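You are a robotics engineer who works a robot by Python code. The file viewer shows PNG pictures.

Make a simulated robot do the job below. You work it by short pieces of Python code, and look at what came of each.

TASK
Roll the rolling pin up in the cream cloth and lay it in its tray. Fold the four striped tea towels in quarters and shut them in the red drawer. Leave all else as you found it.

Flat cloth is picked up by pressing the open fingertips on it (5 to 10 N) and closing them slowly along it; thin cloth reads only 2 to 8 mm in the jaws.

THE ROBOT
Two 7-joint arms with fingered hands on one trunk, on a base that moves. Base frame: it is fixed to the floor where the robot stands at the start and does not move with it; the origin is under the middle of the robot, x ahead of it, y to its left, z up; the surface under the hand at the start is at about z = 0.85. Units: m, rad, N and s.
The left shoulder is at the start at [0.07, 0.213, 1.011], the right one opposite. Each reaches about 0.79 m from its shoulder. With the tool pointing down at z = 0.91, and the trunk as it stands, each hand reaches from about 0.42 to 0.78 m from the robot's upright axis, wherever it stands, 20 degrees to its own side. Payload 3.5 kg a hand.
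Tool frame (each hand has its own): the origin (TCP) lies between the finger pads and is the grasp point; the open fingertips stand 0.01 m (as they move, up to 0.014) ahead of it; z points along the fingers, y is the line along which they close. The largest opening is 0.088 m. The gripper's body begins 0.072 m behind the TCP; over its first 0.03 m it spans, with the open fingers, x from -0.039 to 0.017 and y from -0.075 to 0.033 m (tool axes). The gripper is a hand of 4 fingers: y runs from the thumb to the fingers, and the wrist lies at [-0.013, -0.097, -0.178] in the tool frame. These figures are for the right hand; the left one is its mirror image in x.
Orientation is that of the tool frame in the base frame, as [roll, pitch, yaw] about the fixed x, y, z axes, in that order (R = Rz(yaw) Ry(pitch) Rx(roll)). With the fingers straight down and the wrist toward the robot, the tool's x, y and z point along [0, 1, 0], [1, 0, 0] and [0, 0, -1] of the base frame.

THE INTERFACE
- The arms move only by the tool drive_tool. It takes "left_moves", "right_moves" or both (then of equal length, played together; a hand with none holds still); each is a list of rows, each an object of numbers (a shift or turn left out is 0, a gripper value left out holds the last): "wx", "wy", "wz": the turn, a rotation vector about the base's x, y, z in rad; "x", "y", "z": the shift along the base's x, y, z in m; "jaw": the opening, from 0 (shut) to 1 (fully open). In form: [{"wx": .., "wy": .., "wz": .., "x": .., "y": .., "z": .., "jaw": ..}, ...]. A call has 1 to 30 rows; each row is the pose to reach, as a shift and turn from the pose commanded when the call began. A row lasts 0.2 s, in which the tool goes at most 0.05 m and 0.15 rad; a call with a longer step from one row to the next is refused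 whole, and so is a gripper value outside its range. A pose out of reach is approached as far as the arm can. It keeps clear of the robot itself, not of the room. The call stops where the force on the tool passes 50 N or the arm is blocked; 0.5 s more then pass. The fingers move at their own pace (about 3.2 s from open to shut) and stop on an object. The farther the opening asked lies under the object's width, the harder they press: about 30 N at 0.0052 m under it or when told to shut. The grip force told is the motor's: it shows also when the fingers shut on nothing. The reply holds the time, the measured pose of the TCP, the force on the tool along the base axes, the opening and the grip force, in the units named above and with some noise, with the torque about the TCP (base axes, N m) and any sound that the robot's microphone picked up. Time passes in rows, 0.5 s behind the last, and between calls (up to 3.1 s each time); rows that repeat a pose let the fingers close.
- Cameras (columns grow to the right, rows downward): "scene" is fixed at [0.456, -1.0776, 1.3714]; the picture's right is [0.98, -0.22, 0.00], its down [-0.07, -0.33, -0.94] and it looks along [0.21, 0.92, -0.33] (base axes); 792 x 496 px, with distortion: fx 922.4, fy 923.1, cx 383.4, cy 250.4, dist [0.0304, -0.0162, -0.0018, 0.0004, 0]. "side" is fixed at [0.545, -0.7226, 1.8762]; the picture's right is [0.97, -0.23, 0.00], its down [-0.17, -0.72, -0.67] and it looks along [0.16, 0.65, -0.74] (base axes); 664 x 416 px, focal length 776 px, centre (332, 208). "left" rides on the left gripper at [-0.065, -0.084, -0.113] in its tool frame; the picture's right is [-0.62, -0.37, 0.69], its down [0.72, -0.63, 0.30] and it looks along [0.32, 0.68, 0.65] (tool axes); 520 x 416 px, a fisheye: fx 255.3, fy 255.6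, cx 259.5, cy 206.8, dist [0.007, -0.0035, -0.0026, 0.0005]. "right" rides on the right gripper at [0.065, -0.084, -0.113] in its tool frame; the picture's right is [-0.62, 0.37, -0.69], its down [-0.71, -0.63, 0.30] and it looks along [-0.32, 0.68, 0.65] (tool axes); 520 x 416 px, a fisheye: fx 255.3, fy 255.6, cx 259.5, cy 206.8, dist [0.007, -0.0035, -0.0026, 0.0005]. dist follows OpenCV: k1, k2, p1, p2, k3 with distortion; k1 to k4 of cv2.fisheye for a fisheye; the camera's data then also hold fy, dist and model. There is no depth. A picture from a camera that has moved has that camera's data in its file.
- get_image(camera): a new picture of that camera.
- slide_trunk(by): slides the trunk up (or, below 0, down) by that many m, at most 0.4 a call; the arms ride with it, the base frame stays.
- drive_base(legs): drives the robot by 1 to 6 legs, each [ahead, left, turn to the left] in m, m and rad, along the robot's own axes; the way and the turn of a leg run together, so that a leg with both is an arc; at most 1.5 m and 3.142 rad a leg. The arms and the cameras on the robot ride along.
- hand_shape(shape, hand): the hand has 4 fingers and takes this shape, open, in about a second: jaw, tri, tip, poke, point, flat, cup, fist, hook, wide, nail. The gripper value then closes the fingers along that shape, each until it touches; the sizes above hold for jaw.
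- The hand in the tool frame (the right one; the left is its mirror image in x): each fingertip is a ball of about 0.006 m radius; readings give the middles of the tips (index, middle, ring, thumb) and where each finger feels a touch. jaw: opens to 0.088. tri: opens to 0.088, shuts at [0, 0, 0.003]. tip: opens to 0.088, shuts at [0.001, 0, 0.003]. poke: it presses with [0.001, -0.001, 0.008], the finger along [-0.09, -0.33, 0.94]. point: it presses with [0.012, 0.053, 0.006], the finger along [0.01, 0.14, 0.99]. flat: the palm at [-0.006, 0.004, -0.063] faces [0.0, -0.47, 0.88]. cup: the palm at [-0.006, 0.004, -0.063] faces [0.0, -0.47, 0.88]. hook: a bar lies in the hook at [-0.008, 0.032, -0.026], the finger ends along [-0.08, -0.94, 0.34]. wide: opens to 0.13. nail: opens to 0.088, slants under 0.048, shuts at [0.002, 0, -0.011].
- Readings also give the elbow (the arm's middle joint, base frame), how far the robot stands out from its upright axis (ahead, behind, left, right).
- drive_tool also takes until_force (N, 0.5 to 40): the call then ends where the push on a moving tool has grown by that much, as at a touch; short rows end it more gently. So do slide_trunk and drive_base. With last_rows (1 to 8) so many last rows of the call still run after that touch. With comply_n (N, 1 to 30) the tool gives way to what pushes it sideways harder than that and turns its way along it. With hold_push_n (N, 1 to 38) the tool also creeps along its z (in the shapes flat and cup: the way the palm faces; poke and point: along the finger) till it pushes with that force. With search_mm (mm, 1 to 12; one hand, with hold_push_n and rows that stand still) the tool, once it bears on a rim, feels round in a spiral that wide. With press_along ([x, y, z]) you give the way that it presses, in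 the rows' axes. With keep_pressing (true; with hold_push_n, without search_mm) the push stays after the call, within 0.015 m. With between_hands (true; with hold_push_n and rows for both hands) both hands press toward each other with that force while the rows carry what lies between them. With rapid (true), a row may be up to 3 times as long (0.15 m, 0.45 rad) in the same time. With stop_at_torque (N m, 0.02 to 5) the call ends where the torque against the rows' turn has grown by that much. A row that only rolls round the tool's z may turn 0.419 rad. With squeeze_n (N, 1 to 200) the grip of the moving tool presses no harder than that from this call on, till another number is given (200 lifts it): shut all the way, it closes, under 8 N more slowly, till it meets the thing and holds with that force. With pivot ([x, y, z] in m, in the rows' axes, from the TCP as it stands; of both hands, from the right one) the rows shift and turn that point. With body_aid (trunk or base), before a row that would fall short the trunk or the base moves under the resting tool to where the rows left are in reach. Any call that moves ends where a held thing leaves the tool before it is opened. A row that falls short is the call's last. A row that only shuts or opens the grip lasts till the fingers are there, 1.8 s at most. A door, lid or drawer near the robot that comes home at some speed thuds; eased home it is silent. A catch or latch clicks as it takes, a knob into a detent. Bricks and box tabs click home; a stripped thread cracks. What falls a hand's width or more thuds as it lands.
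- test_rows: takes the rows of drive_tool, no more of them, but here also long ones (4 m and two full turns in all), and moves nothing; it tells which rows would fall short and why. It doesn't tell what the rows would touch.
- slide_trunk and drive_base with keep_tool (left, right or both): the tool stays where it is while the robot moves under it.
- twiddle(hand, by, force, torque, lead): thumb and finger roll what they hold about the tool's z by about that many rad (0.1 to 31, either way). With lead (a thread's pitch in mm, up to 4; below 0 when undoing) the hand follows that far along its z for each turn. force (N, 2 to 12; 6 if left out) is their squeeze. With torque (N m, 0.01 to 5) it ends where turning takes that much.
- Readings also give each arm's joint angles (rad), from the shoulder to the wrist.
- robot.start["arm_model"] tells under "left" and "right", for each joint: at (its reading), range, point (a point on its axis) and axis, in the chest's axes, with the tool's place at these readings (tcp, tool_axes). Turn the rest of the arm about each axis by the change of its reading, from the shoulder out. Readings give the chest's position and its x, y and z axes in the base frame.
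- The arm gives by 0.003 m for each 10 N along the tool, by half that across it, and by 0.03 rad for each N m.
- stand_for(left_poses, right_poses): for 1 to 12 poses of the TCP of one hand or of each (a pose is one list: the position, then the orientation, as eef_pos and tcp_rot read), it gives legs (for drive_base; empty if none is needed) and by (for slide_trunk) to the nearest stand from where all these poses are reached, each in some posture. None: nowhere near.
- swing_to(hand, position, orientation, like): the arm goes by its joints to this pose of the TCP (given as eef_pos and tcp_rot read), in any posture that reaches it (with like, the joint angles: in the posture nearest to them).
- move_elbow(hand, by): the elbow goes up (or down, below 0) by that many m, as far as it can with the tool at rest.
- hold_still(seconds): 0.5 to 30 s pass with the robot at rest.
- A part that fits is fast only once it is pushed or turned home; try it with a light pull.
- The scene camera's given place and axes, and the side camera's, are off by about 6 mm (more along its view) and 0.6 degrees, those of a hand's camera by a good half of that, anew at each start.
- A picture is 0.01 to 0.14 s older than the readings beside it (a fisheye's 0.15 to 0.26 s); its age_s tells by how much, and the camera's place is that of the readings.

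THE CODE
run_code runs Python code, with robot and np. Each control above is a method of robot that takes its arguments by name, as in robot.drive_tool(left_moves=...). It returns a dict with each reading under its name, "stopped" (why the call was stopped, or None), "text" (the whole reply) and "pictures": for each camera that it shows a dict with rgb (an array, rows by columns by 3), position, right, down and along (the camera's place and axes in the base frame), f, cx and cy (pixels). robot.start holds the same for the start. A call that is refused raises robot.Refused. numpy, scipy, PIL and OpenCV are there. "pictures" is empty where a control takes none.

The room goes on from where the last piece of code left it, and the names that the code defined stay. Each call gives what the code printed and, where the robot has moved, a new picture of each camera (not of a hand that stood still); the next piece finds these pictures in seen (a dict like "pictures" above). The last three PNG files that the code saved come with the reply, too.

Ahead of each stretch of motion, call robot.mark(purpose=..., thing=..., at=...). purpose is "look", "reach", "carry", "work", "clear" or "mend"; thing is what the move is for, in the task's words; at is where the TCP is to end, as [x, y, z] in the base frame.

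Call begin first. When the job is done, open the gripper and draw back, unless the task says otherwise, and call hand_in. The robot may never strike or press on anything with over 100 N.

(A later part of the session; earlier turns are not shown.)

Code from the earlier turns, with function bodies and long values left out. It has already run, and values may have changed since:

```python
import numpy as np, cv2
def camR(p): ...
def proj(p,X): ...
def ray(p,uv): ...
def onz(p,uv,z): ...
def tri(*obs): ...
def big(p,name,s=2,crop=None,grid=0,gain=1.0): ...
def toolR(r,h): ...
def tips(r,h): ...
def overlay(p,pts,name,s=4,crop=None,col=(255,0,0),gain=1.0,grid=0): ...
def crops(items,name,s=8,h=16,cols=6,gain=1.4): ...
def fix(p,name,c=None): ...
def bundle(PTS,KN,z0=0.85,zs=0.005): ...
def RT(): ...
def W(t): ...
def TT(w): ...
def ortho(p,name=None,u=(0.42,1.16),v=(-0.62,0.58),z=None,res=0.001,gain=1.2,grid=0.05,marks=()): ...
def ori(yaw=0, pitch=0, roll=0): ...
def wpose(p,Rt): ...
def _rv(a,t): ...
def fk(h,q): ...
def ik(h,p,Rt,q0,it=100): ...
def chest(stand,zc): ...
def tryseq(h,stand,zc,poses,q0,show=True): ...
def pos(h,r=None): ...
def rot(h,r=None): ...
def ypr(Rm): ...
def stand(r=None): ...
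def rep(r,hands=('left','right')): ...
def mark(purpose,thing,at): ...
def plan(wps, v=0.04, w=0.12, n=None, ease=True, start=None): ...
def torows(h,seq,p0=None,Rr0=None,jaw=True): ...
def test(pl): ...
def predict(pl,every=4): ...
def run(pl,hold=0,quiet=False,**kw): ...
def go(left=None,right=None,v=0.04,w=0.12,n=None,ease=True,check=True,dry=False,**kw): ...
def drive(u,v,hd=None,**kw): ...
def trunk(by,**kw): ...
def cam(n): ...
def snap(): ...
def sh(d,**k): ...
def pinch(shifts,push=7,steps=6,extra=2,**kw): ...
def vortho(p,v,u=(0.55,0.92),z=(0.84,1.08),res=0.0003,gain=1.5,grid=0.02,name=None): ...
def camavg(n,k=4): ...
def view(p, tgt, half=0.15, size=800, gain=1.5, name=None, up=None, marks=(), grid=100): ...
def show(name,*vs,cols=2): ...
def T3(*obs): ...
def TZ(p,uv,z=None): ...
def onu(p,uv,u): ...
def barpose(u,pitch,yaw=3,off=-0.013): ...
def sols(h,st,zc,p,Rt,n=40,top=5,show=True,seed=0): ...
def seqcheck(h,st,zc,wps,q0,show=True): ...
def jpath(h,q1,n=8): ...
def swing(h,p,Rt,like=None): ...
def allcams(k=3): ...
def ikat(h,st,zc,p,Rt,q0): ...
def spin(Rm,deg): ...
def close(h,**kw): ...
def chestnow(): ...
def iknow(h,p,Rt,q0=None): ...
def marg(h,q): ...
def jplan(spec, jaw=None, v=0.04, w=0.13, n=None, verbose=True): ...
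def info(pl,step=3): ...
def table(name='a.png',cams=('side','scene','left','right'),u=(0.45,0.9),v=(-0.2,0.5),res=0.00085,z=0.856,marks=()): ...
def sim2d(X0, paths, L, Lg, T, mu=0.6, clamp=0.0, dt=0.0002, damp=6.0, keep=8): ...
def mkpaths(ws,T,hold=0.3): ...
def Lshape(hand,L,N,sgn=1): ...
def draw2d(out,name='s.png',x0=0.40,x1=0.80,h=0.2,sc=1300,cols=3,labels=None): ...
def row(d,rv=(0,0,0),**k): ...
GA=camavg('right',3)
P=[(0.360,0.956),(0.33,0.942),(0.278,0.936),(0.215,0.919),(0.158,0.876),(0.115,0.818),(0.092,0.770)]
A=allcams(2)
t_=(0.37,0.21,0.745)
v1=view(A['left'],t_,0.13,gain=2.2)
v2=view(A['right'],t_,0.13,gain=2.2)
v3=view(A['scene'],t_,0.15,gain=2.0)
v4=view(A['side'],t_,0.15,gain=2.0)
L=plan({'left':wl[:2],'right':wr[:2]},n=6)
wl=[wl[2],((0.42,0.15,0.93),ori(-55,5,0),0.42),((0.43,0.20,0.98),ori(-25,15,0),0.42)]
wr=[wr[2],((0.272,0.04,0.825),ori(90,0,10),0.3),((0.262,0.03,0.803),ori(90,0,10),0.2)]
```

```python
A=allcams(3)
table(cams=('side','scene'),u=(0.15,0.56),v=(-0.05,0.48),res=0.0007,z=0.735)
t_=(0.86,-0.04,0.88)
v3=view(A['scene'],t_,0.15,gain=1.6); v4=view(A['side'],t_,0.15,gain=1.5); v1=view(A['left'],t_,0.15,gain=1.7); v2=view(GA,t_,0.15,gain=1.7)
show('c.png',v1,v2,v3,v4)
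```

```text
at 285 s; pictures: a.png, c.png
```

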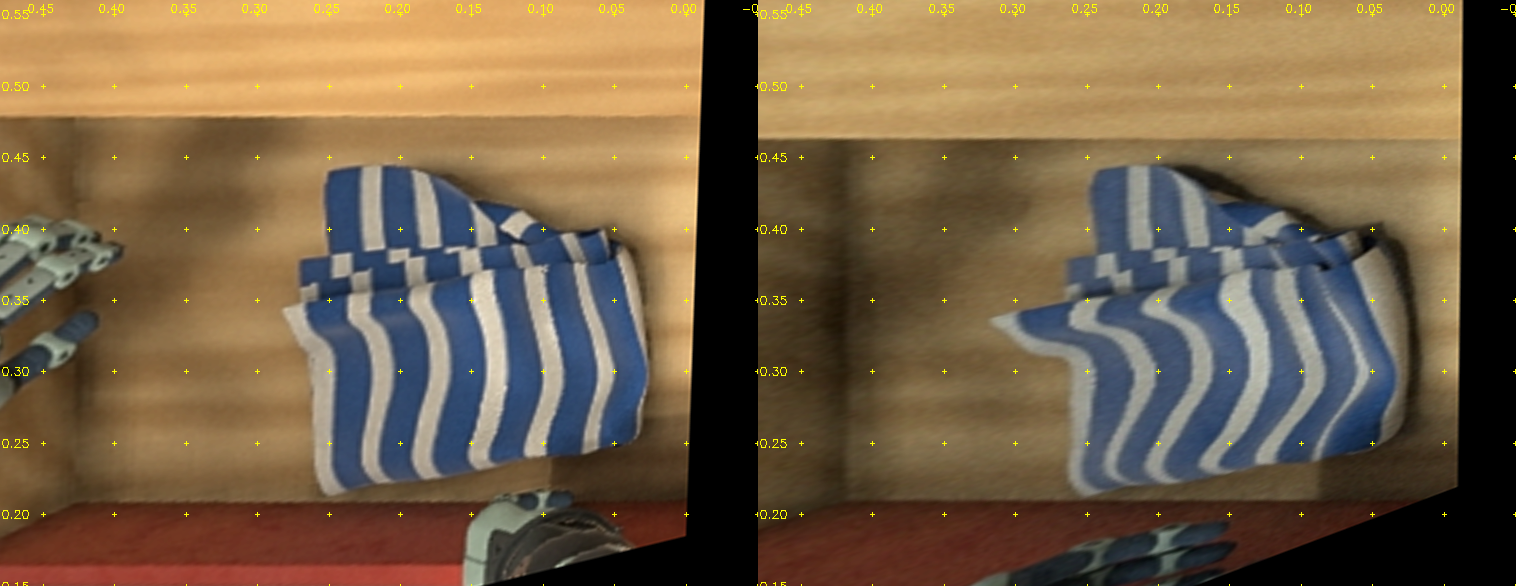

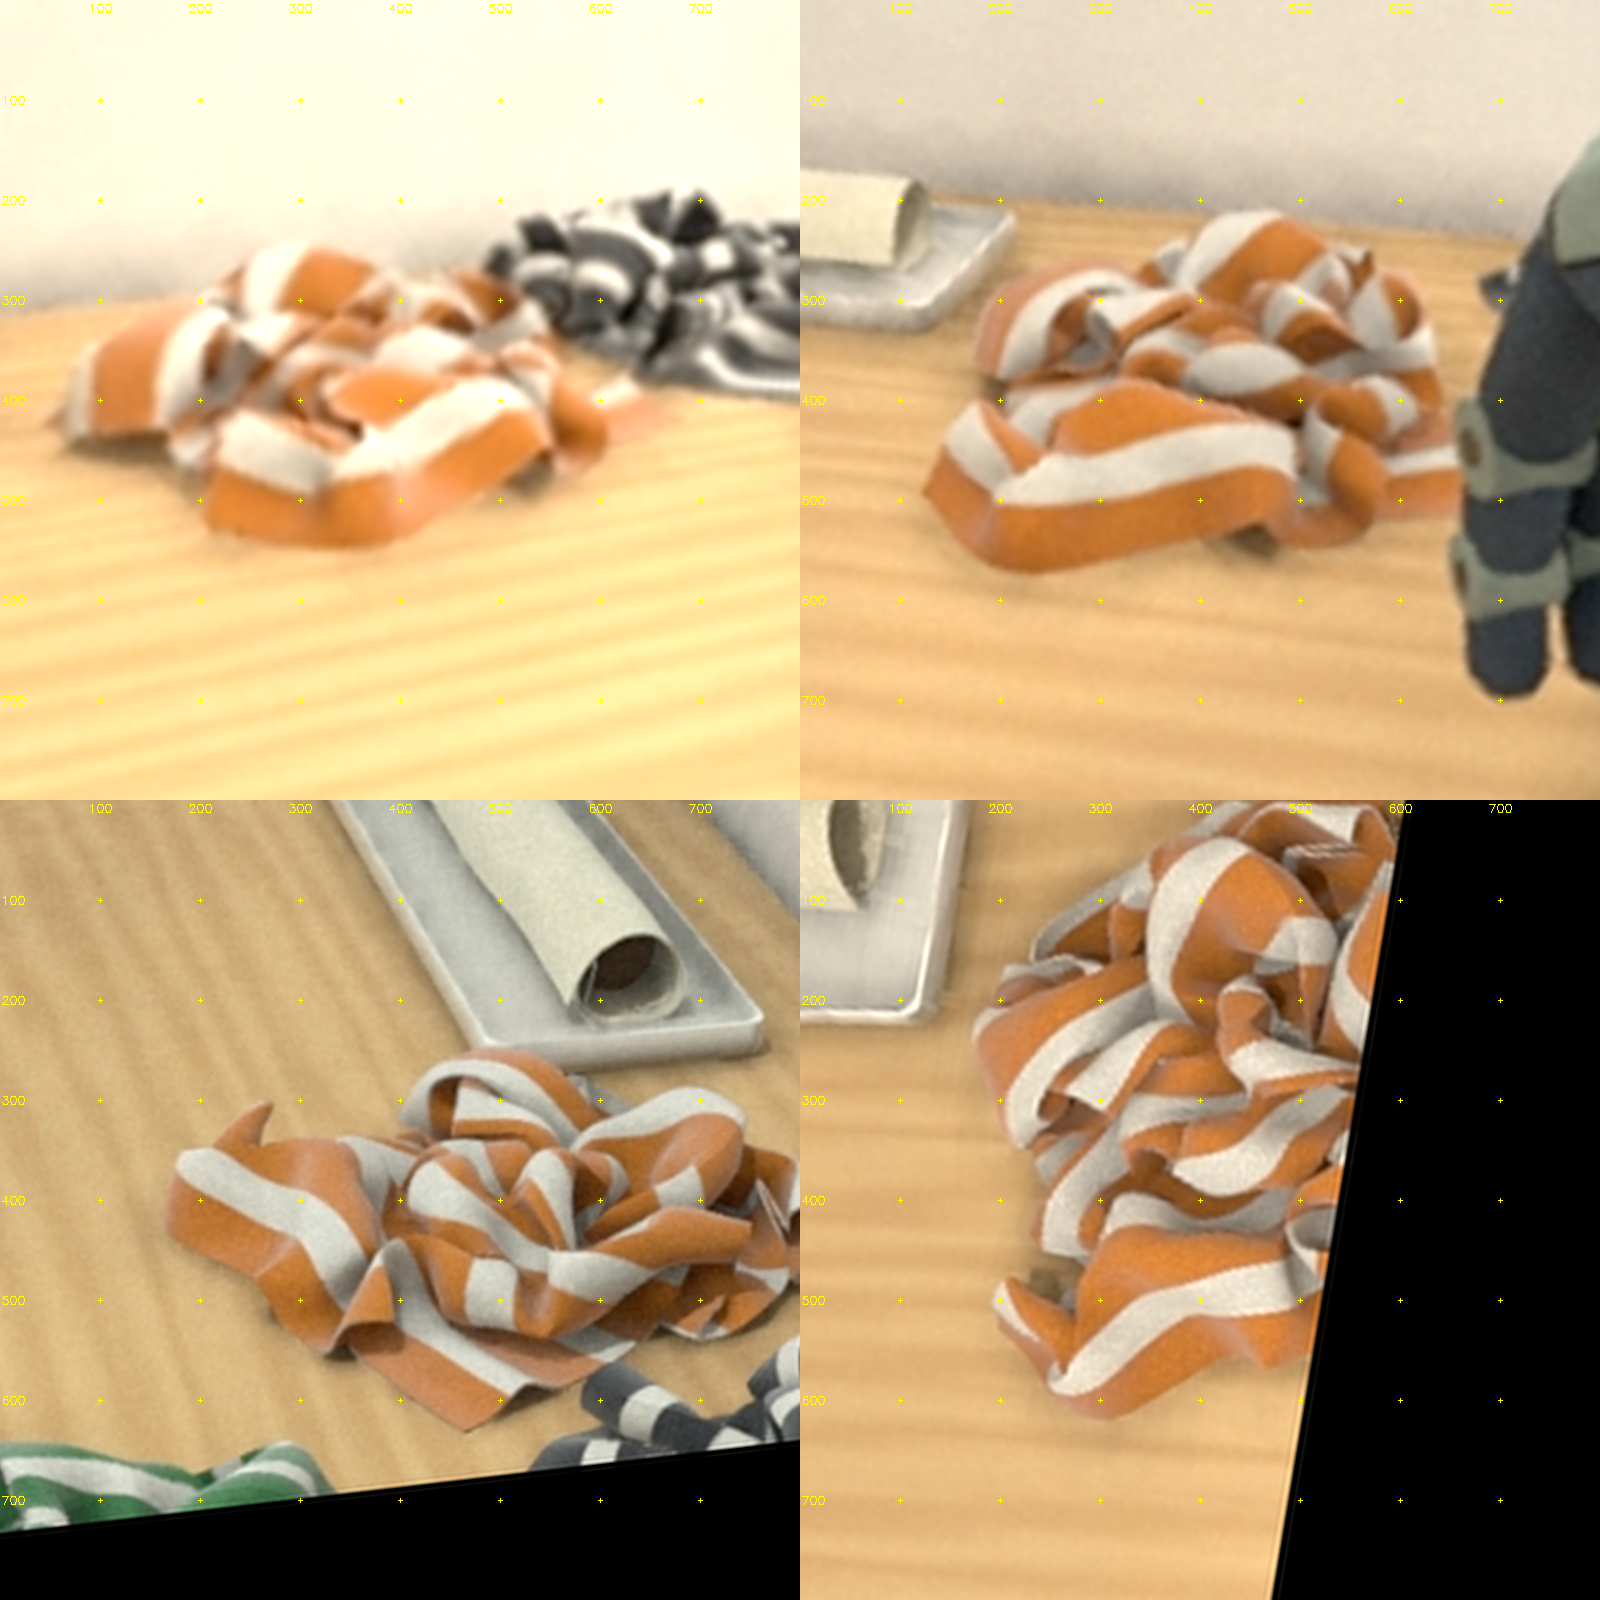

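```python
print('top',T3((v4,(200,480)),(v3,(270,302)),(v2,(178,402)),(v1,(225,412))))
print('corner',T3((v2,(125,490)),(v1,(208,527))))
print('bend bottom',T3((v2,(200,568)),(v1,(335,545))))
print('bend top',T3((v4,(255,572)),(v3,(183,352)),(v2,(205,487)),(v1,(330,462))))
print('right corner',TZ(v3,(467,630),0.855),'long edge',TZ(v3,(530,585),0.86),TZ(v3,(600,575),0.858),'short edge',TZ(v3,(352,550),0.855))
t_=(0.81,0.04,0.875)
show('c.png',view(A['left'],t_,0.05,gain=1.3),view(GA,t_,0.05,gain=1.7),view(A['scene'],t_,0.05,gain=1.6),view(A['side'],t_,0.05,gain=1.5))
```

```text
top (array([0.8241, 0.035 , 0.8912]), [0.0016, 0.0021, 0.0025, 0.0048])
corner (array([0.808 , 0.0497, 0.8609]), [0.0006, 0.0006])
bend bottom (array([0.7823, 0.0125, 0.8555]), [0.0039, 0.0039])
bend top (array([0.7884, 0.011 , 0.8827]), [0.002, 0.0028, 0.0026, 0.0037])
right corner [ 0.8571 -0.1639  0.855 ] long edge [ 0.8833 -0.1478  0.86  ] [ 0.9098 -0.1432  0.858 ] short edge [ 0.8291 -0.1032  0.855 ]
at 285 s; pictures: c.png
```

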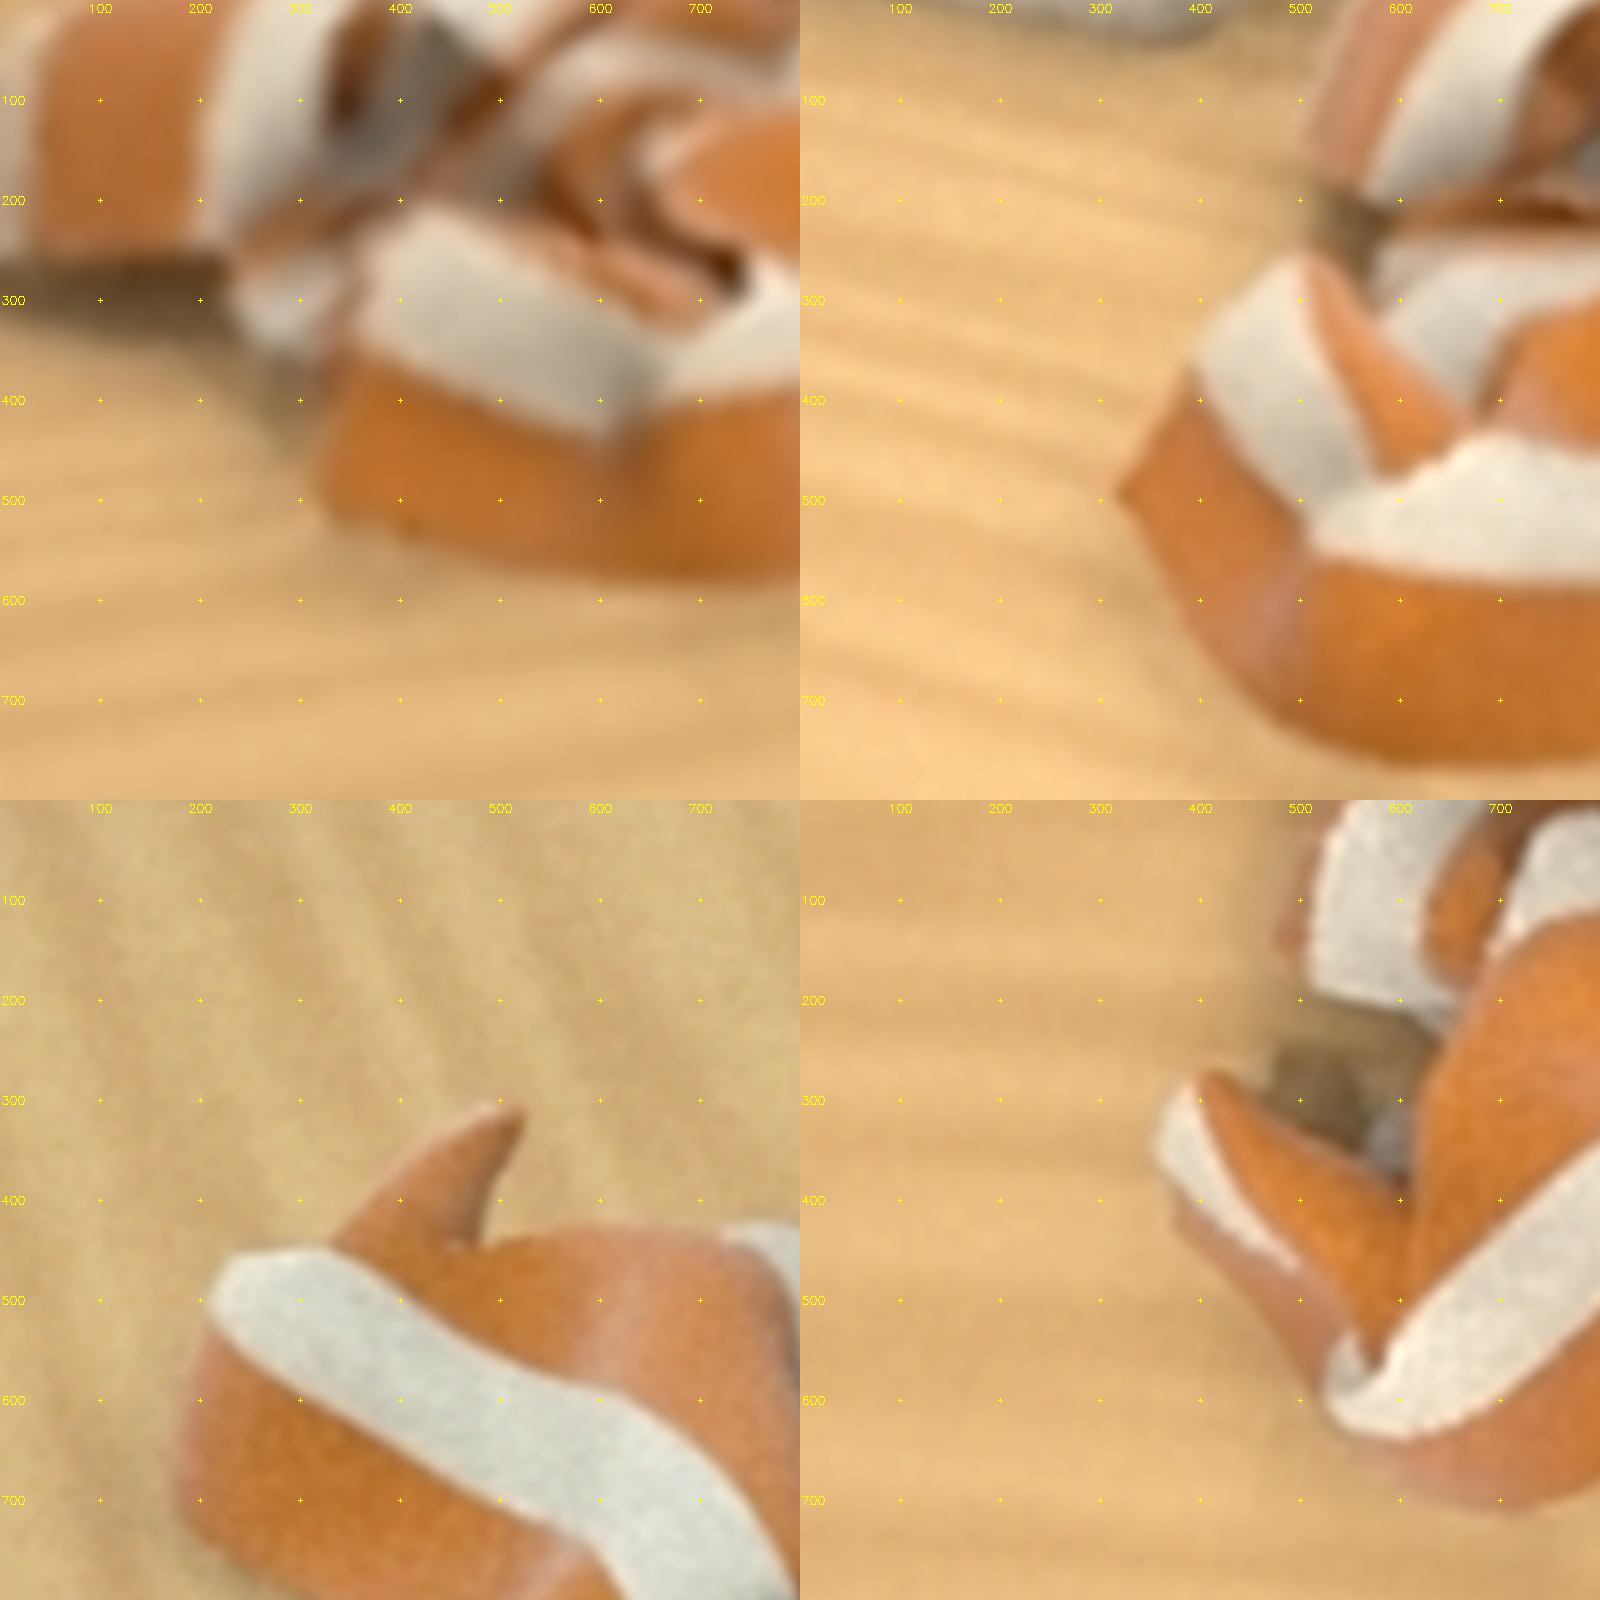

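```python
ql=np.array([2.0,0.25,0.25,1.6,0.1,0.15,-0.4]); qr=np.array([1.85,0.8,0.9,1.5,0.6,0.1,-1.0])
WL=[((0.79,0.04,0.94),ori(-56,0,0)),((0.815,0.028,0.879),ori(-56,0,0))]
WR=[((0.85,-0.14,0.94),ori(22,0,0)),((0.877,-0.135,0.861),ori(22,1,0))]
for st_ in ((0.09,0.0,0),(0.09,0.0,8),(0.09,0.03,12),(0.09,-0.05,5),(0.10,0.0,18)):
  for zc in (1.2,1.1,1.0):
    a=seqcheck('left',st_,zc,WL,ql,show=False); b=seqcheck('right',st_,zc,WR,qr,show=False)
    print(st_,zc,'L err %.3f m %.2f'%a[1:],a[0].round(2),' R err %.3f m %.2f'%b[1:],b[0].round(2))
```

```text
(0.09, 0.0, 0) 1.2 L err 0.090 m 0.17 [ 1.43 -0.1   0.57  0.31 -0.   -0.81 -1.06]  R err 0.122 m 0.04 [ 1.39 -0.02  0.33  0.31 -0.   -0.58 -0.52]
(0.09, 0.0, 0) 1.1 L err 0.084 m 0.16 [ 1.63 -0.09  0.54  0.35 -0.   -0.91 -0.97]  R err 0.073 m 0.04 [ 1.44 -0.05  0.28  0.07  0.   -0.85 -0.46]
(0.09, 0.0, 0) 1.0 L err 0.059 m 0.04 [ 1.66 -0.17  0.51  0.07  0.   -1.21 -0.89]  R err 0.068 m 0.04 [ 1.6  -0.05  0.26  0.07  0.   -1.   -0.4 ]
(0.09, 0.0, 8) 1.2 L err 0.142 m 0.04 [ 1.42 -0.26  0.56  0.33 -0.01 -0.82 -1.05]  R err 0.075 m 0.16 [ 1.41  0.15  0.36  0.31  0.   -0.56 -0.55]
(0.09, 0.0, 8) 1.1 L err 0.129 m 0.04 [ 1.48 -0.33  0.53  0.07  0.01 -1.08 -0.97]  R err 0.056 m 0.16 [ 1.53  0.13  0.29  0.21 -0.   -0.77 -0.48]
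(0.09, 0.0, 8) 1.0 L err 0.096 m 0.16 [ 1.82 -0.22  0.58  0.36 -0.01 -0.99 -0.88]  R err 0.033 m 0.16 [ 1.74  0.14  0.24  0.26  0.   -0.88 -0.42]
(0.09, 0.03, 12) 1.2 L err 0.162 m 0.04 [ 1.4  -0.3   0.52  0.34 -0.01 -0.82 -1.  ]  R err 0.102 m 0.10 [ 1.31  0.25  0.45  0.19 -0.   -0.68 -0.63]
(0.09, 0.03, 12) 1.1 L err 0.087 m 0.04 [ 1.65 -0.32  0.56  0.35 -0.01 -0.84 -0.91]  R err 0.001 m 0.16 [ 1.55  0.28  0.34  0.2   0.01 -0.77 -0.57]
(0.09, 0.03, 12) 1.0 L err 0.113 m 0.04 [ 1.69 -0.36  0.56  0.07  0.01 -1.1  -0.85]  R err 0.000 m 0.17 [ 1.74  0.26  0.4   0.2   0.22 -0.92 -0.72]
(0.09, -0.05, 5) 1.2 L err 0.089 m 0.04 [ 1.32 -0.19  0.58  0.07  0.   -0.99 -1.14]  R err 0.080 m 0.04 [ 1.27 -0.04  0.26  0.07 -0.   -0.68 -0.42]
(0.09, -0.05, 5) 1.1 L err 0.072 m 0.04 [ 1.48 -0.19  0.55  0.07  0.   -1.12 -1.05]  R err 0.072 m 0.05 [ 1.47 -0.03  0.22  0.08  0.   -0.8  -0.36]
(0.09, -0.05, 5) 1.0 L err 0.086 m 0.22 [ 1.76 -0.12  0.56  0.32 -0.   -1.12 -0.95]  R err 0.039 m 0.04 [ 1.72 -0.01  0.2   0.21 -0.   -0.86 -0.32]
(0.1, 0.0, 18) 1.2 L err 0.093 m 0.04 [ 1.46 -0.36  0.61  0.33  0.04 -0.65 -1.17]  R err 0.000 m 0.43 [ 1.46  0.46  0.88  0.46  0.36 -0.39 -1.1 ]
(0.1, 0.0, 18) 1.1 L err 0.080 m 0.04 [ 1.64 -0.36  0.62  0.35  0.03 -0.78 -1.05]  R err 0.000 m 0.68 [ 1.74  0.56  0.89  0.72  0.56 -0.35 -1.14]
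(0.1, 0.0, 18) 1.0 L err 0.081 m 0.04 [ 1.8  -0.36  0.66  0.35  0.06 -0.93 -0.99]  R err 0.000 m 0.54 [ 1.92  0.52  0.86  0.65  0.74 -0.48 -1.19]
at 285 s; pictures: none, as the robot has not moved
```

```python
def seqs(vc):
    WL=[((0.79,0.04,0.94),ori(-56,0,8)),((0.815,0.028,0.879),ori(-56,0,8)),((0.80,0.10,1.05),ori(-15,15,0)),((0.79,vc+0.143,1.31),ori(0,35,0)),((0.62,vc+0.143,1.2),ori(0,10,0)),((0.50,vc+0.143,1.02),ori(0,-10,0)),((0.71,vc+0.143,0.88),ori(0,-10,0)),((0.6,vc+0.05,0.95),ori(-70,0,0)),((0.555,vc,0.865),ori(-90,0,0))]
    WR=[((0.85,-0.14,0.94),ori(22,0,0)),((0.877,-0.135,0.861),ori(22,1,0)),((0.83,-0.12,1.05),ori(10,15,0)),((0.79,vc-0.143,1.31),ori(0,35,0)),((0.62,vc-0.143,1.2),ori(0,10,0)),((0.50,vc-0.143,1.02),ori(0,-10,0)),((0.71,vc-0.143,0.88),ori(0,-10,0)),((0.73,vc-0.05,0.95),ori(70,0,0)),((0.735,vc,0.865),ori(90,0,0))]
    return WL,WR
WL,WR=seqs(0.055)
for st_ in ((0.15,-0.13,3),(0.15,-0.13,8),(0.15,-0.13,13),(0.15,-0.10,8)):
  for zc in (1.15,1.08,1.02):
    a=seqcheck('left',st_,zc,WL[:2],ql,show=False); b=seqcheck('right',st_,zc,WR[:2],qr,show=False)
    a2=seqcheck('left',st_,zc,WL[2:],a[0],show=False); b2=seqcheck('right',st_,zc,WR[2:],b[0],show=False)
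    print(st_,zc,'L %.3f m %.2f q4 %.2f'%(*a[1:],a[0][3]),' R %.3f m %.2f q4 %.2f'%(*b[1:],b[0][3]),'| rest L %.3f %.2f R %.3f %.2f'%(*a2[1:],*b2[1:]))
s_=stand(); a_=np.radians(s_[2]); f_=np.array([np.cos(a_),np.sin(a_),0]); l_=np.array([-np.sin(a_),np.cos(a_),0]); o_=np.array([s_[0],s_[1],0])
mk=[o_+f_*x+l_*y+[0,0,z] for z in (0.3,0.5,0.7) for x,y in ((-0.03,0.06),(-0.03,-0.06))]
overlay(A['right'],W(np.array(mk)),'b.png',s=3,gain=2.2)
```

```text
(0.15, -0.13, 3) 1.15 L 0.000 m 0.54 q4 0.91  R 0.001 m 0.16 q4 0.20 | rest L 0.000 0.04 R 0.053 0.04
(0.15, -0.13, 3) 1.08 L 0.000 m 0.56 q4 0.98  R 0.000 m 0.21 q4 0.25 | rest L 0.013 0.04 R 0.008 0.04
(0.15, -0.13, 3) 1.02 L 0.000 m 0.54 q4 0.98  R 0.000 m 0.20 q4 0.27 | rest L 0.034 0.04 R 0.024 0.04
(0.15, -0.13, 8) 1.15 L 0.000 m 0.42 q4 0.70  R 0.000 m 0.45 q4 0.54 | rest L 0.000 0.04 R 0.000 0.04
(0.15, -0.13, 8) 1.08 L 0.000 m 0.44 q4 0.79  R 0.000 m 0.48 q4 0.64 | rest L 0.000 0.04 R 0.000 0.04
(0.15, -0.13, 8) 1.02 L 0.000 m 0.45 q4 0.79  R 0.000 m 0.46 q4 0.61 | rest L 0.000 0.04 R 0.000 0.04
(0.15, -0.13, 13) 1.15 L 0.000 m 0.24 q4 0.28  R 0.000 m 0.66 q4 0.81 | rest L 0.000 0.04 R 0.000 0.04
(0.15, -0.13, 13) 1.08 L 0.000 m 0.31 q4 0.51  R 0.000 m 0.61 q4 0.87 | rest L 0.000 0.04 R 0.000 0.04
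(0.15, -0.13, 13) 1.02 L 0.000 m 0.31 q4 0.50  R 0.000 m 0.52 q4 0.85 | rest L 0.006 0.04 R 0.000 0.04
(0.15, -0.1, 8) 1.15 L 0.000 m 0.37 q4 0.70  R 0.000 m 0.56 q4 0.67 | rest L 0.000 0.04 R 0.000 0.04
(0.15, -0.1, 8) 1.08 L 0.000 m 0.39 q4 0.79  R 0.000 m 0.58 q4 0.75 | rest L 0.000 0.04 R 0.000 0.04
(0.15, -0.1, 8) 1.02 L 0.000 m 0.39 q4 0.79  R 0.000 m 0.54 q4 0.72 | rest L 0.000 0.04 R 0.000 0.04
at 285 s; pictures: b.png
```

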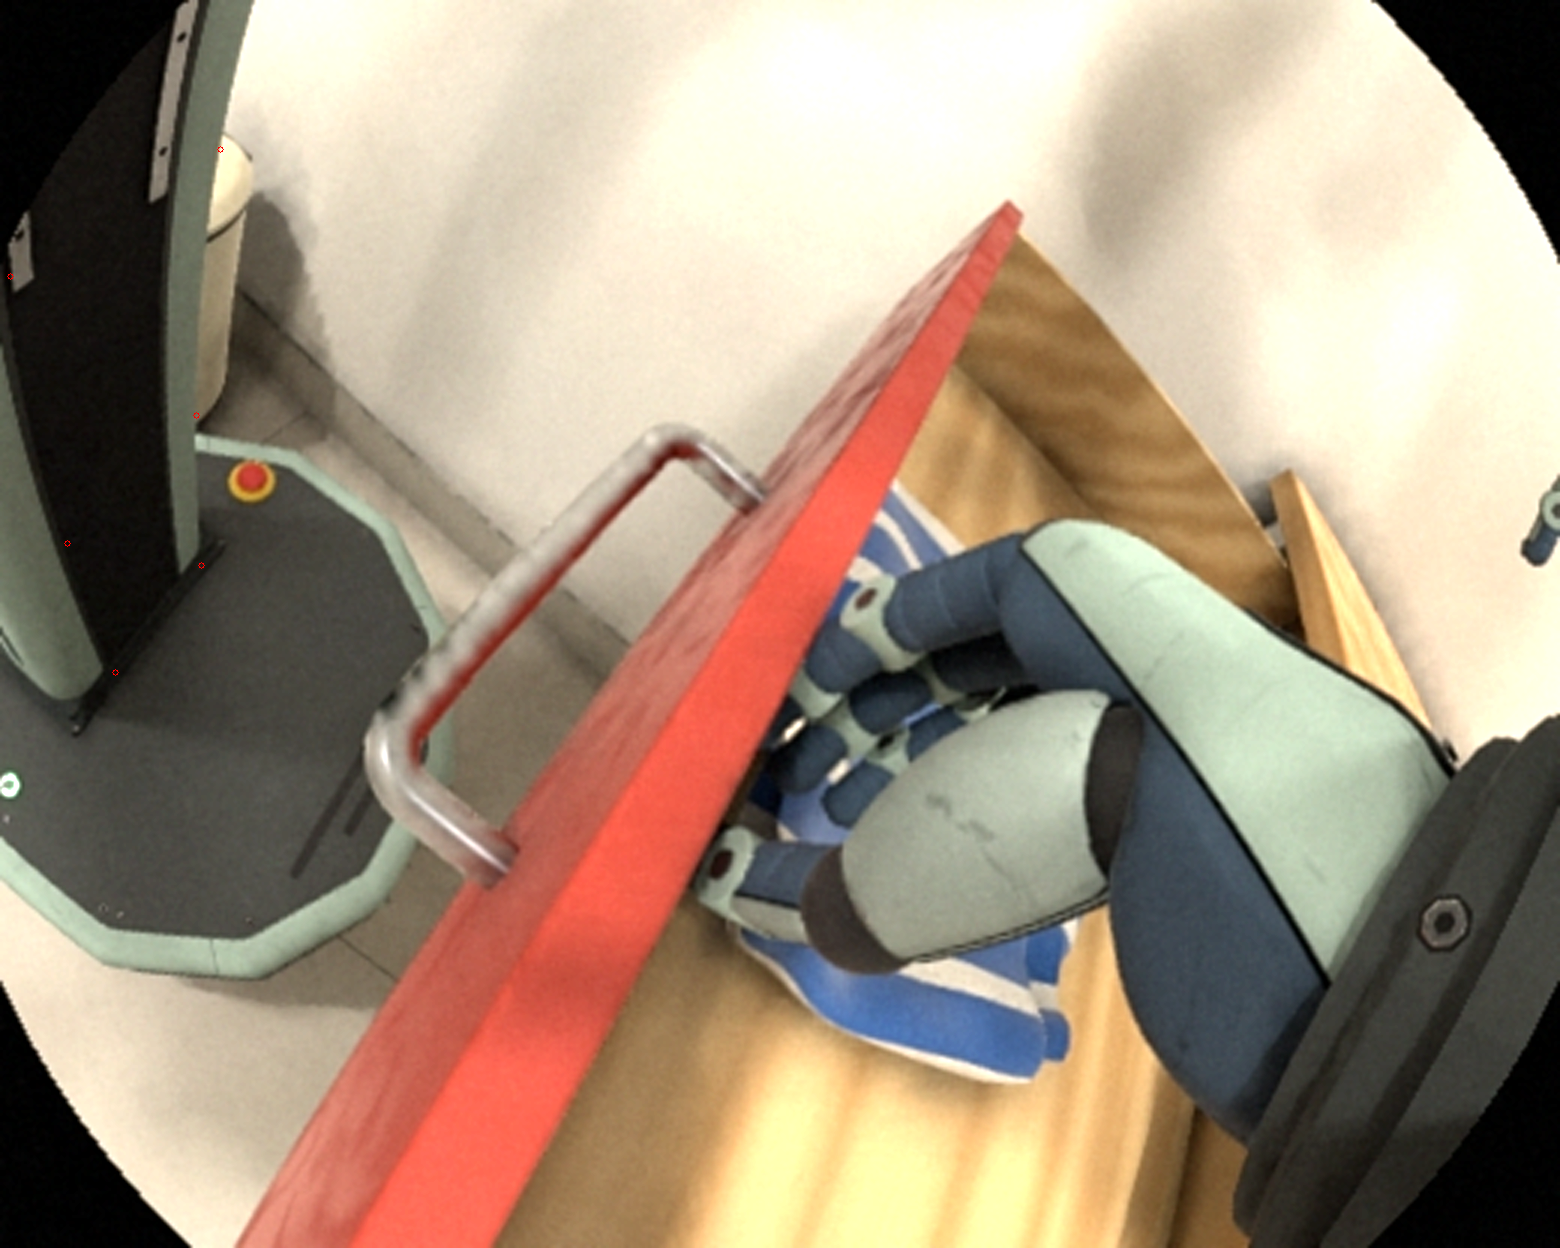

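```python
def before(p,new,dz=0.0):
    # where a point must be now so that it ends at p after the base goes to new=(u,v,heading) and the trunk by dz
    s=stand(); a=np.radians(s[2]-new[2]); Rz=np.array([[np.cos(a),-np.sin(a)],[np.sin(a),np.cos(a)]])
    return tuple(Rz@(np.array(p[:2])-np.array(new[:2]))+np.array(s[:2]))+(p[2]-dz,)
new=(0.15,-0.11,8.0)
mark('reach','orange striped tea towel',(0.855,-0.142,0.925))
wl=[((0.47,0.225,0.99),ori(-35,10,3),0.35),((0.54,0.245,0.99),ori(-48,4,6),0.3),(before((0.80,0.038,0.935),new,-0.05),ori(-56,0,8),0.3)]
wr=[((0.25,0.03,0.885),ori(85,0,5),0.25),((0.44,0.05,0.98),ori(50,0,0),0.4),(before((0.855,-0.142,0.925),new,-0.05),ori(22,1,0),0.5)]
r=go(left=wl,right=wr)
r=drive(*new); r=trunk(-0.05)
```

```text
t=289.1 stopped: None | stand [-0.068  0.102  7.761] zc 1.202
   * left joints allow a turn about the tool's z of : [0.349, -1.745]
   * right joints allow a turn about the tool's z of : [0.873, -0.873]
   left [0.5826 0.2473 0.9847] ypr [-55.9  -0.    8.1] w 0.0271 g 0.1 F [-0.5 -0.6  0.2] elb [0.25 0.36 1.29] q [ 1.98  0.05  0.31  1.02 -0.23 -0.53 -0.98]
   right [0.6317 0.0663 0.9743] ypr [22.6  0.9  0.4] w 0.0426 g 0.1 F [-0.9  0.9 -0.8] elb [ 0.32 -0.13  1.26] q [ 1.83  0.3   0.98  1.07  0.66 -0.08 -0.9 ]
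t=291.8 stopped: None | stand [ 0.15  -0.106  7.99 ] zc 1.202
   left [0.7992 0.0391 0.9848] ypr [-55.6  -0.    8.1] w 0.0271 g 0.0 F [-0.1 -0.4 -0.4] elb [0.47 0.15 1.29] q [ 1.98  0.05  0.31  1.02 -0.23 -0.53 -0.98]
   right [ 0.8496 -0.141   0.9741] ypr [23.   0.9  0.4] w 0.0426 g 0.0 F [-1.1  0.9 -0.7] elb [ 0.54 -0.34  1.26] q [ 1.83  0.31  0.98  1.07  0.66 -0.08 -0.9 ]
t=293.0 stopped: None | stand [ 0.15  -0.106  7.99 ] zc 1.152
   left [0.7982 0.0395 0.9352] ypr [-55.5   0.    8.2] w 0.0271 g 0.1 F [-0.1 -0.6  0.2] elb [0.47 0.15 1.24] q [ 1.98  0.04  0.31  1.02 -0.24 -0.53 -0.98]
   right [ 0.8491 -0.1409  0.9252] ypr [22.9  1.   0.4] w 0.0426 g 0.0 F [-0.9  1.  -0.4] elb [ 0.54 -0.34  1.21] q [ 1.83  0.31  0.99  1.07  0.66 -0.08 -0.9 ]
at 293 s; pictures: scene, right, left, side
```

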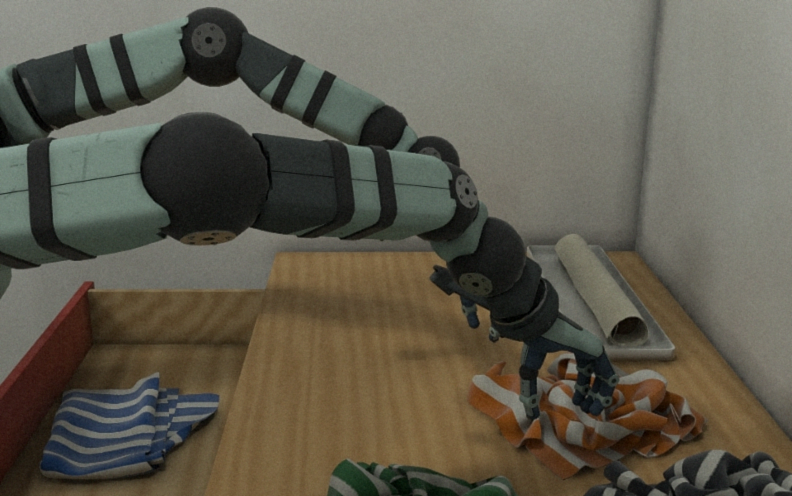

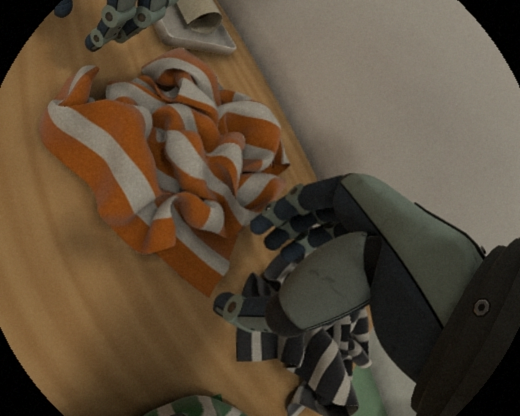

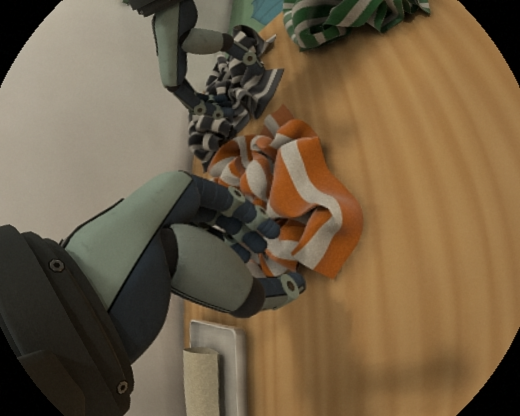

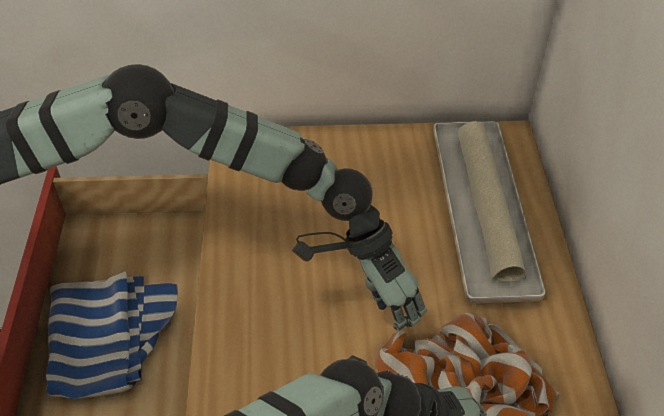

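```python
A=allcams(2)
tl=(0.815,0.028,0.879); tr=(0.875,-0.135,0.857)
v1=view(A['left'],tl,0.07,gain=1.7,marks=[tl,(0.8241,0.035,0.8912),(0.7884,0.011,0.8827)]); v2=view(A['right'],tr,0.08,gain=1.7,marks=[tr,(0.8571,-0.1639,0.855)]); v3=view(A['right'],tl,0.07,gain=1.7,marks=[tl]); v4=view(A['scene'],tr,0.08,gain=1.6,marks=[tr])
show('c.png',v1,v2,v3,v4)
table(cams=('right','left'),u=(0.76,0.98),v=(-0.22,0.08),res=0.0004,z=0.856)
```

```text
at 293 s; pictures: c.png, a.png
```

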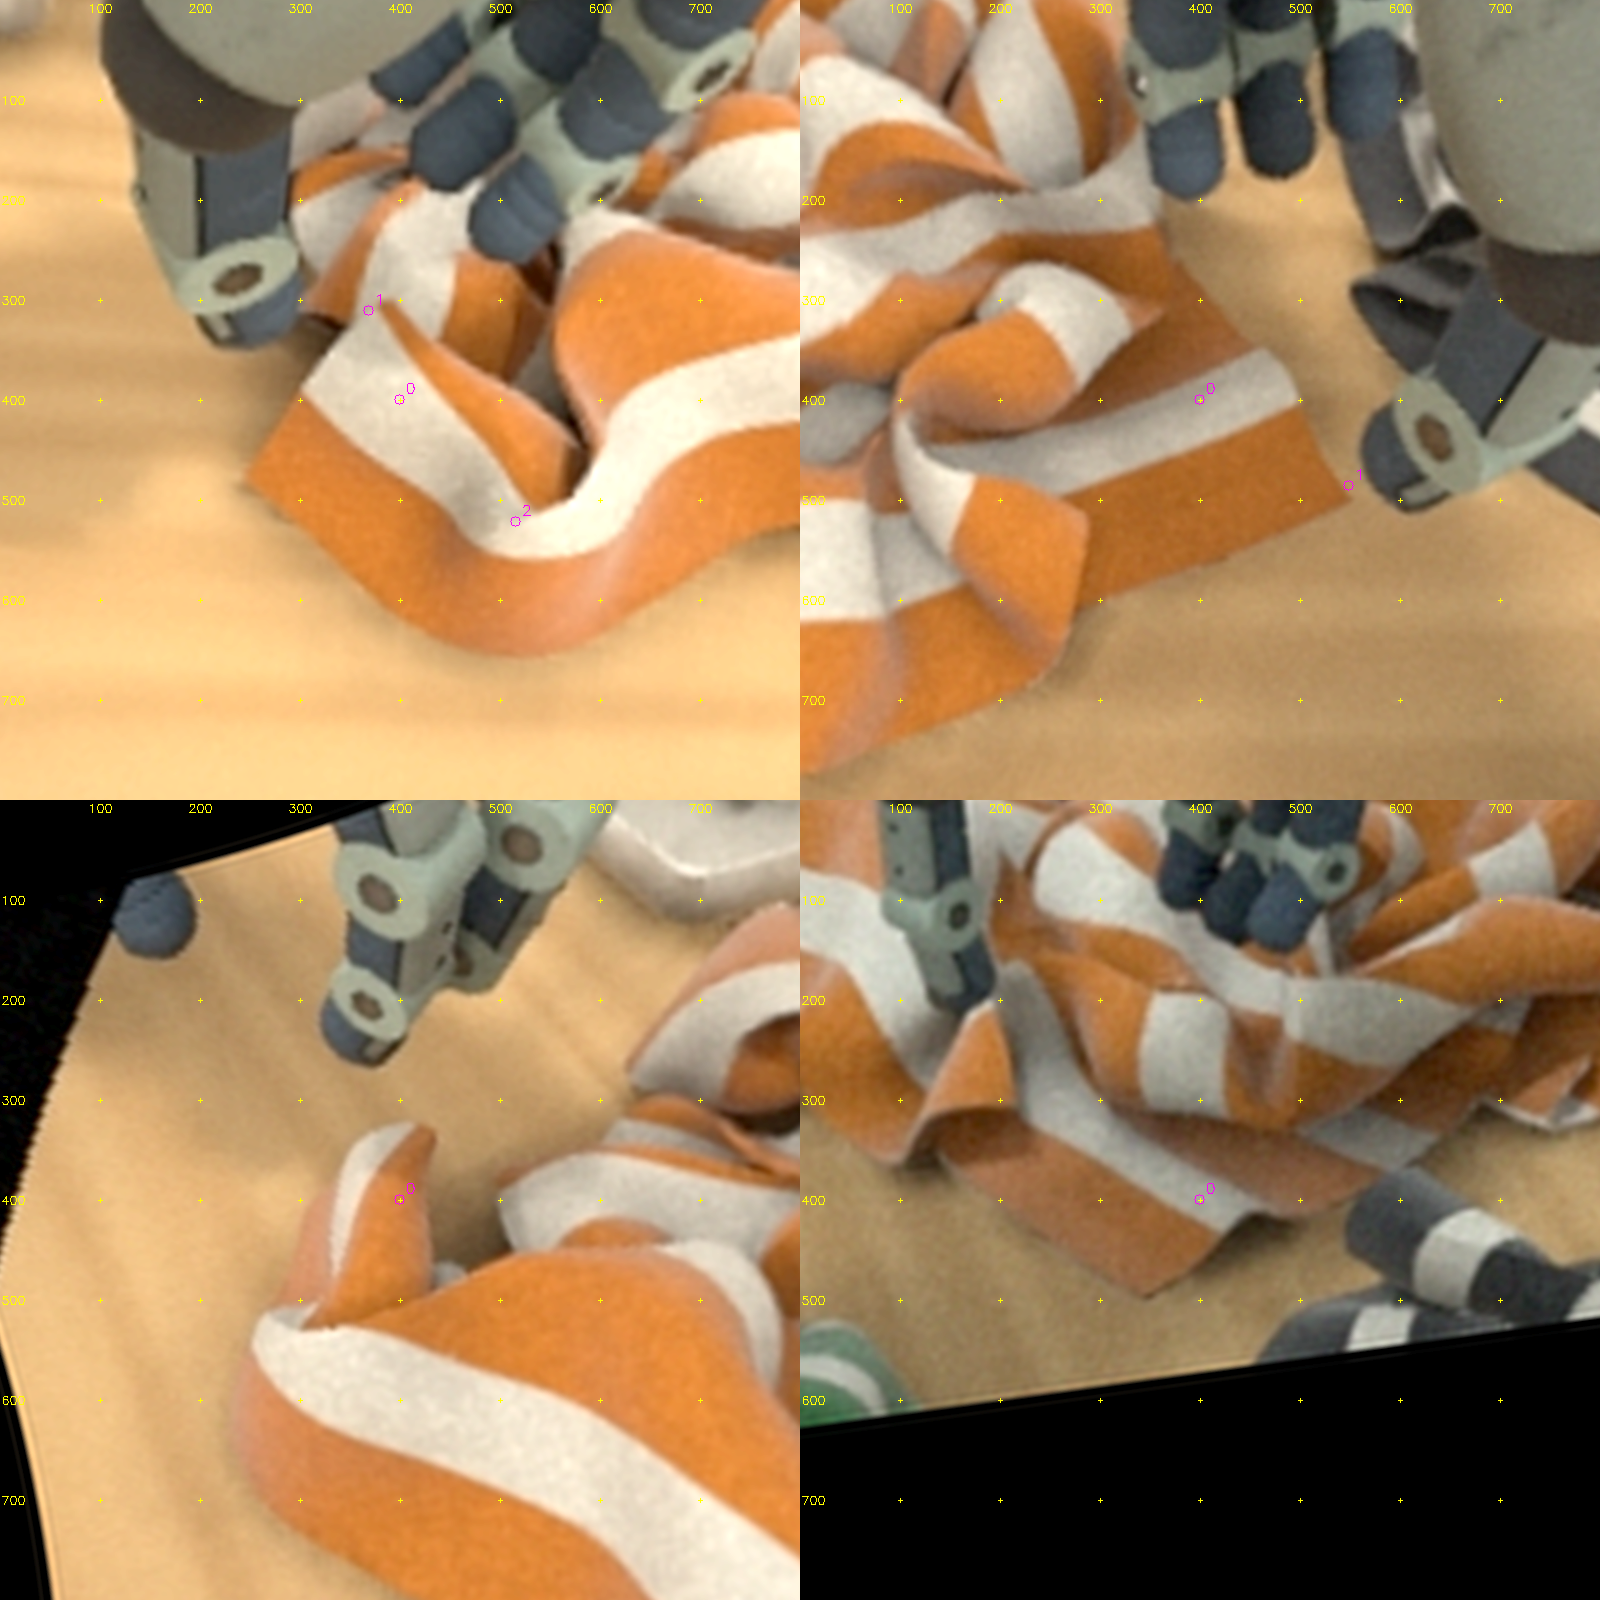

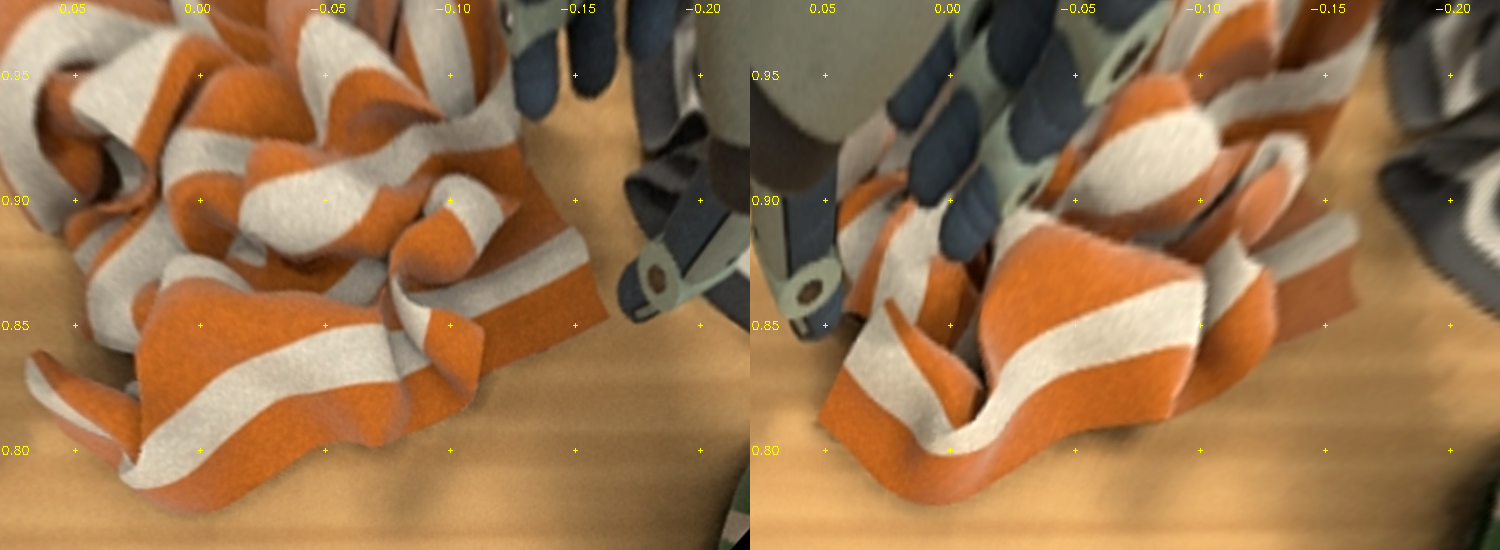

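```python
mark('reach','orange striped tea towel',(0.876,-0.138,0.863))
wl=[((0.810,0.033,0.905),ori(-56,0,8),0.3),((0.813,0.031,0.882),ori(-56,0,8),0.3),((0.813,0.031,0.8775),ori(-56,0,8),0.3)]
wr=[((0.877,-0.149,0.895),ori(25,1,0),0.495),((0.880,-0.147,0.868),ori(25,1,0),0.495),((0.876,-0.138,0.8635),ori(25,1,0),0.495)]
r=go(left=wl,right=wr,v=0.015)
```

```text
t=295.2 stopped: None | stand [ 0.15  -0.106  7.99 ] zc 1.152
   * left joints allow a turn about the tool's z of : [0.175, -1.571]
   * right joints allow a turn about the tool's z of : [0.698, -0.349]
   left [0.8144 0.0309 0.8771] ypr [-56.1  -0.1   8.1] w 0.0271 g 0.0 F [-0.4 -0.7  0.1] elb [0.48 0.14 1.18] q [ 1.76 -0.    0.31  0.79 -0.25 -0.56 -0.99]
   right [ 0.8773 -0.1376  0.863 ] ypr [25.   0.9 -0.1] w 0.0432 g 0.0 F [-1.   0.8  0.1] elb [ 0.54 -0.3   1.16] q [ 1.64  0.17  0.91  0.73  0.52 -0.21 -0.98]
at 295 s; pictures: scene, right, left, side
```

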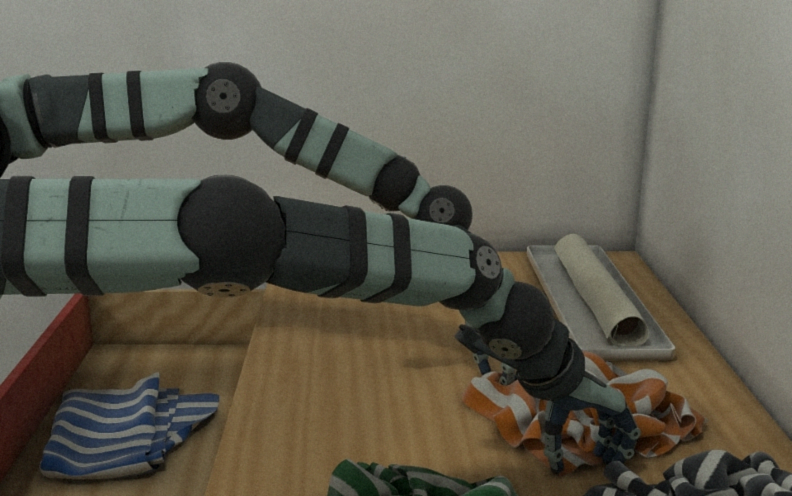

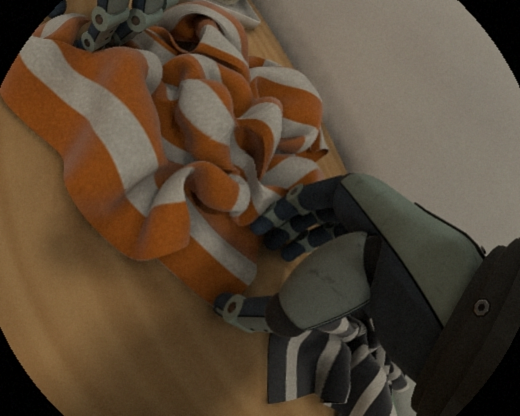

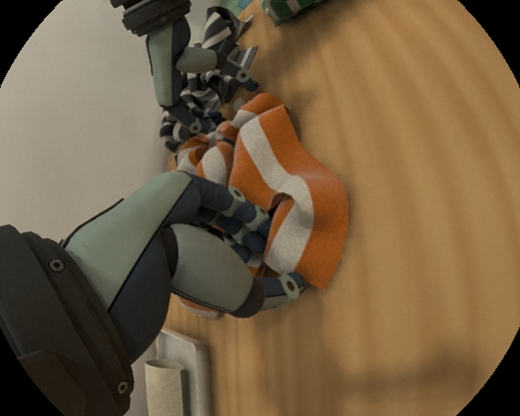

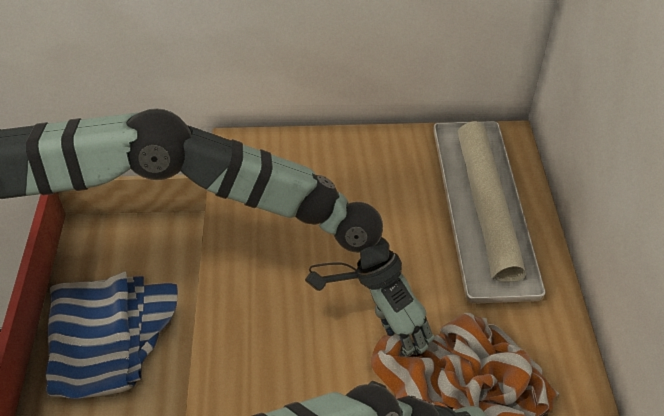

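```python
A=allcams(2)
tl=pos('left'); tr=pos('right')
show('c.png',view(A['left'],tl,0.06,gain=1.7),view(A['right'],tr,0.06,gain=1.7),view(A['right'],tl,0.07,gain=1.7),view(A['scene'],tr,0.07,gain=1.6))
```

```text
at 295 s; pictures: c.png
```

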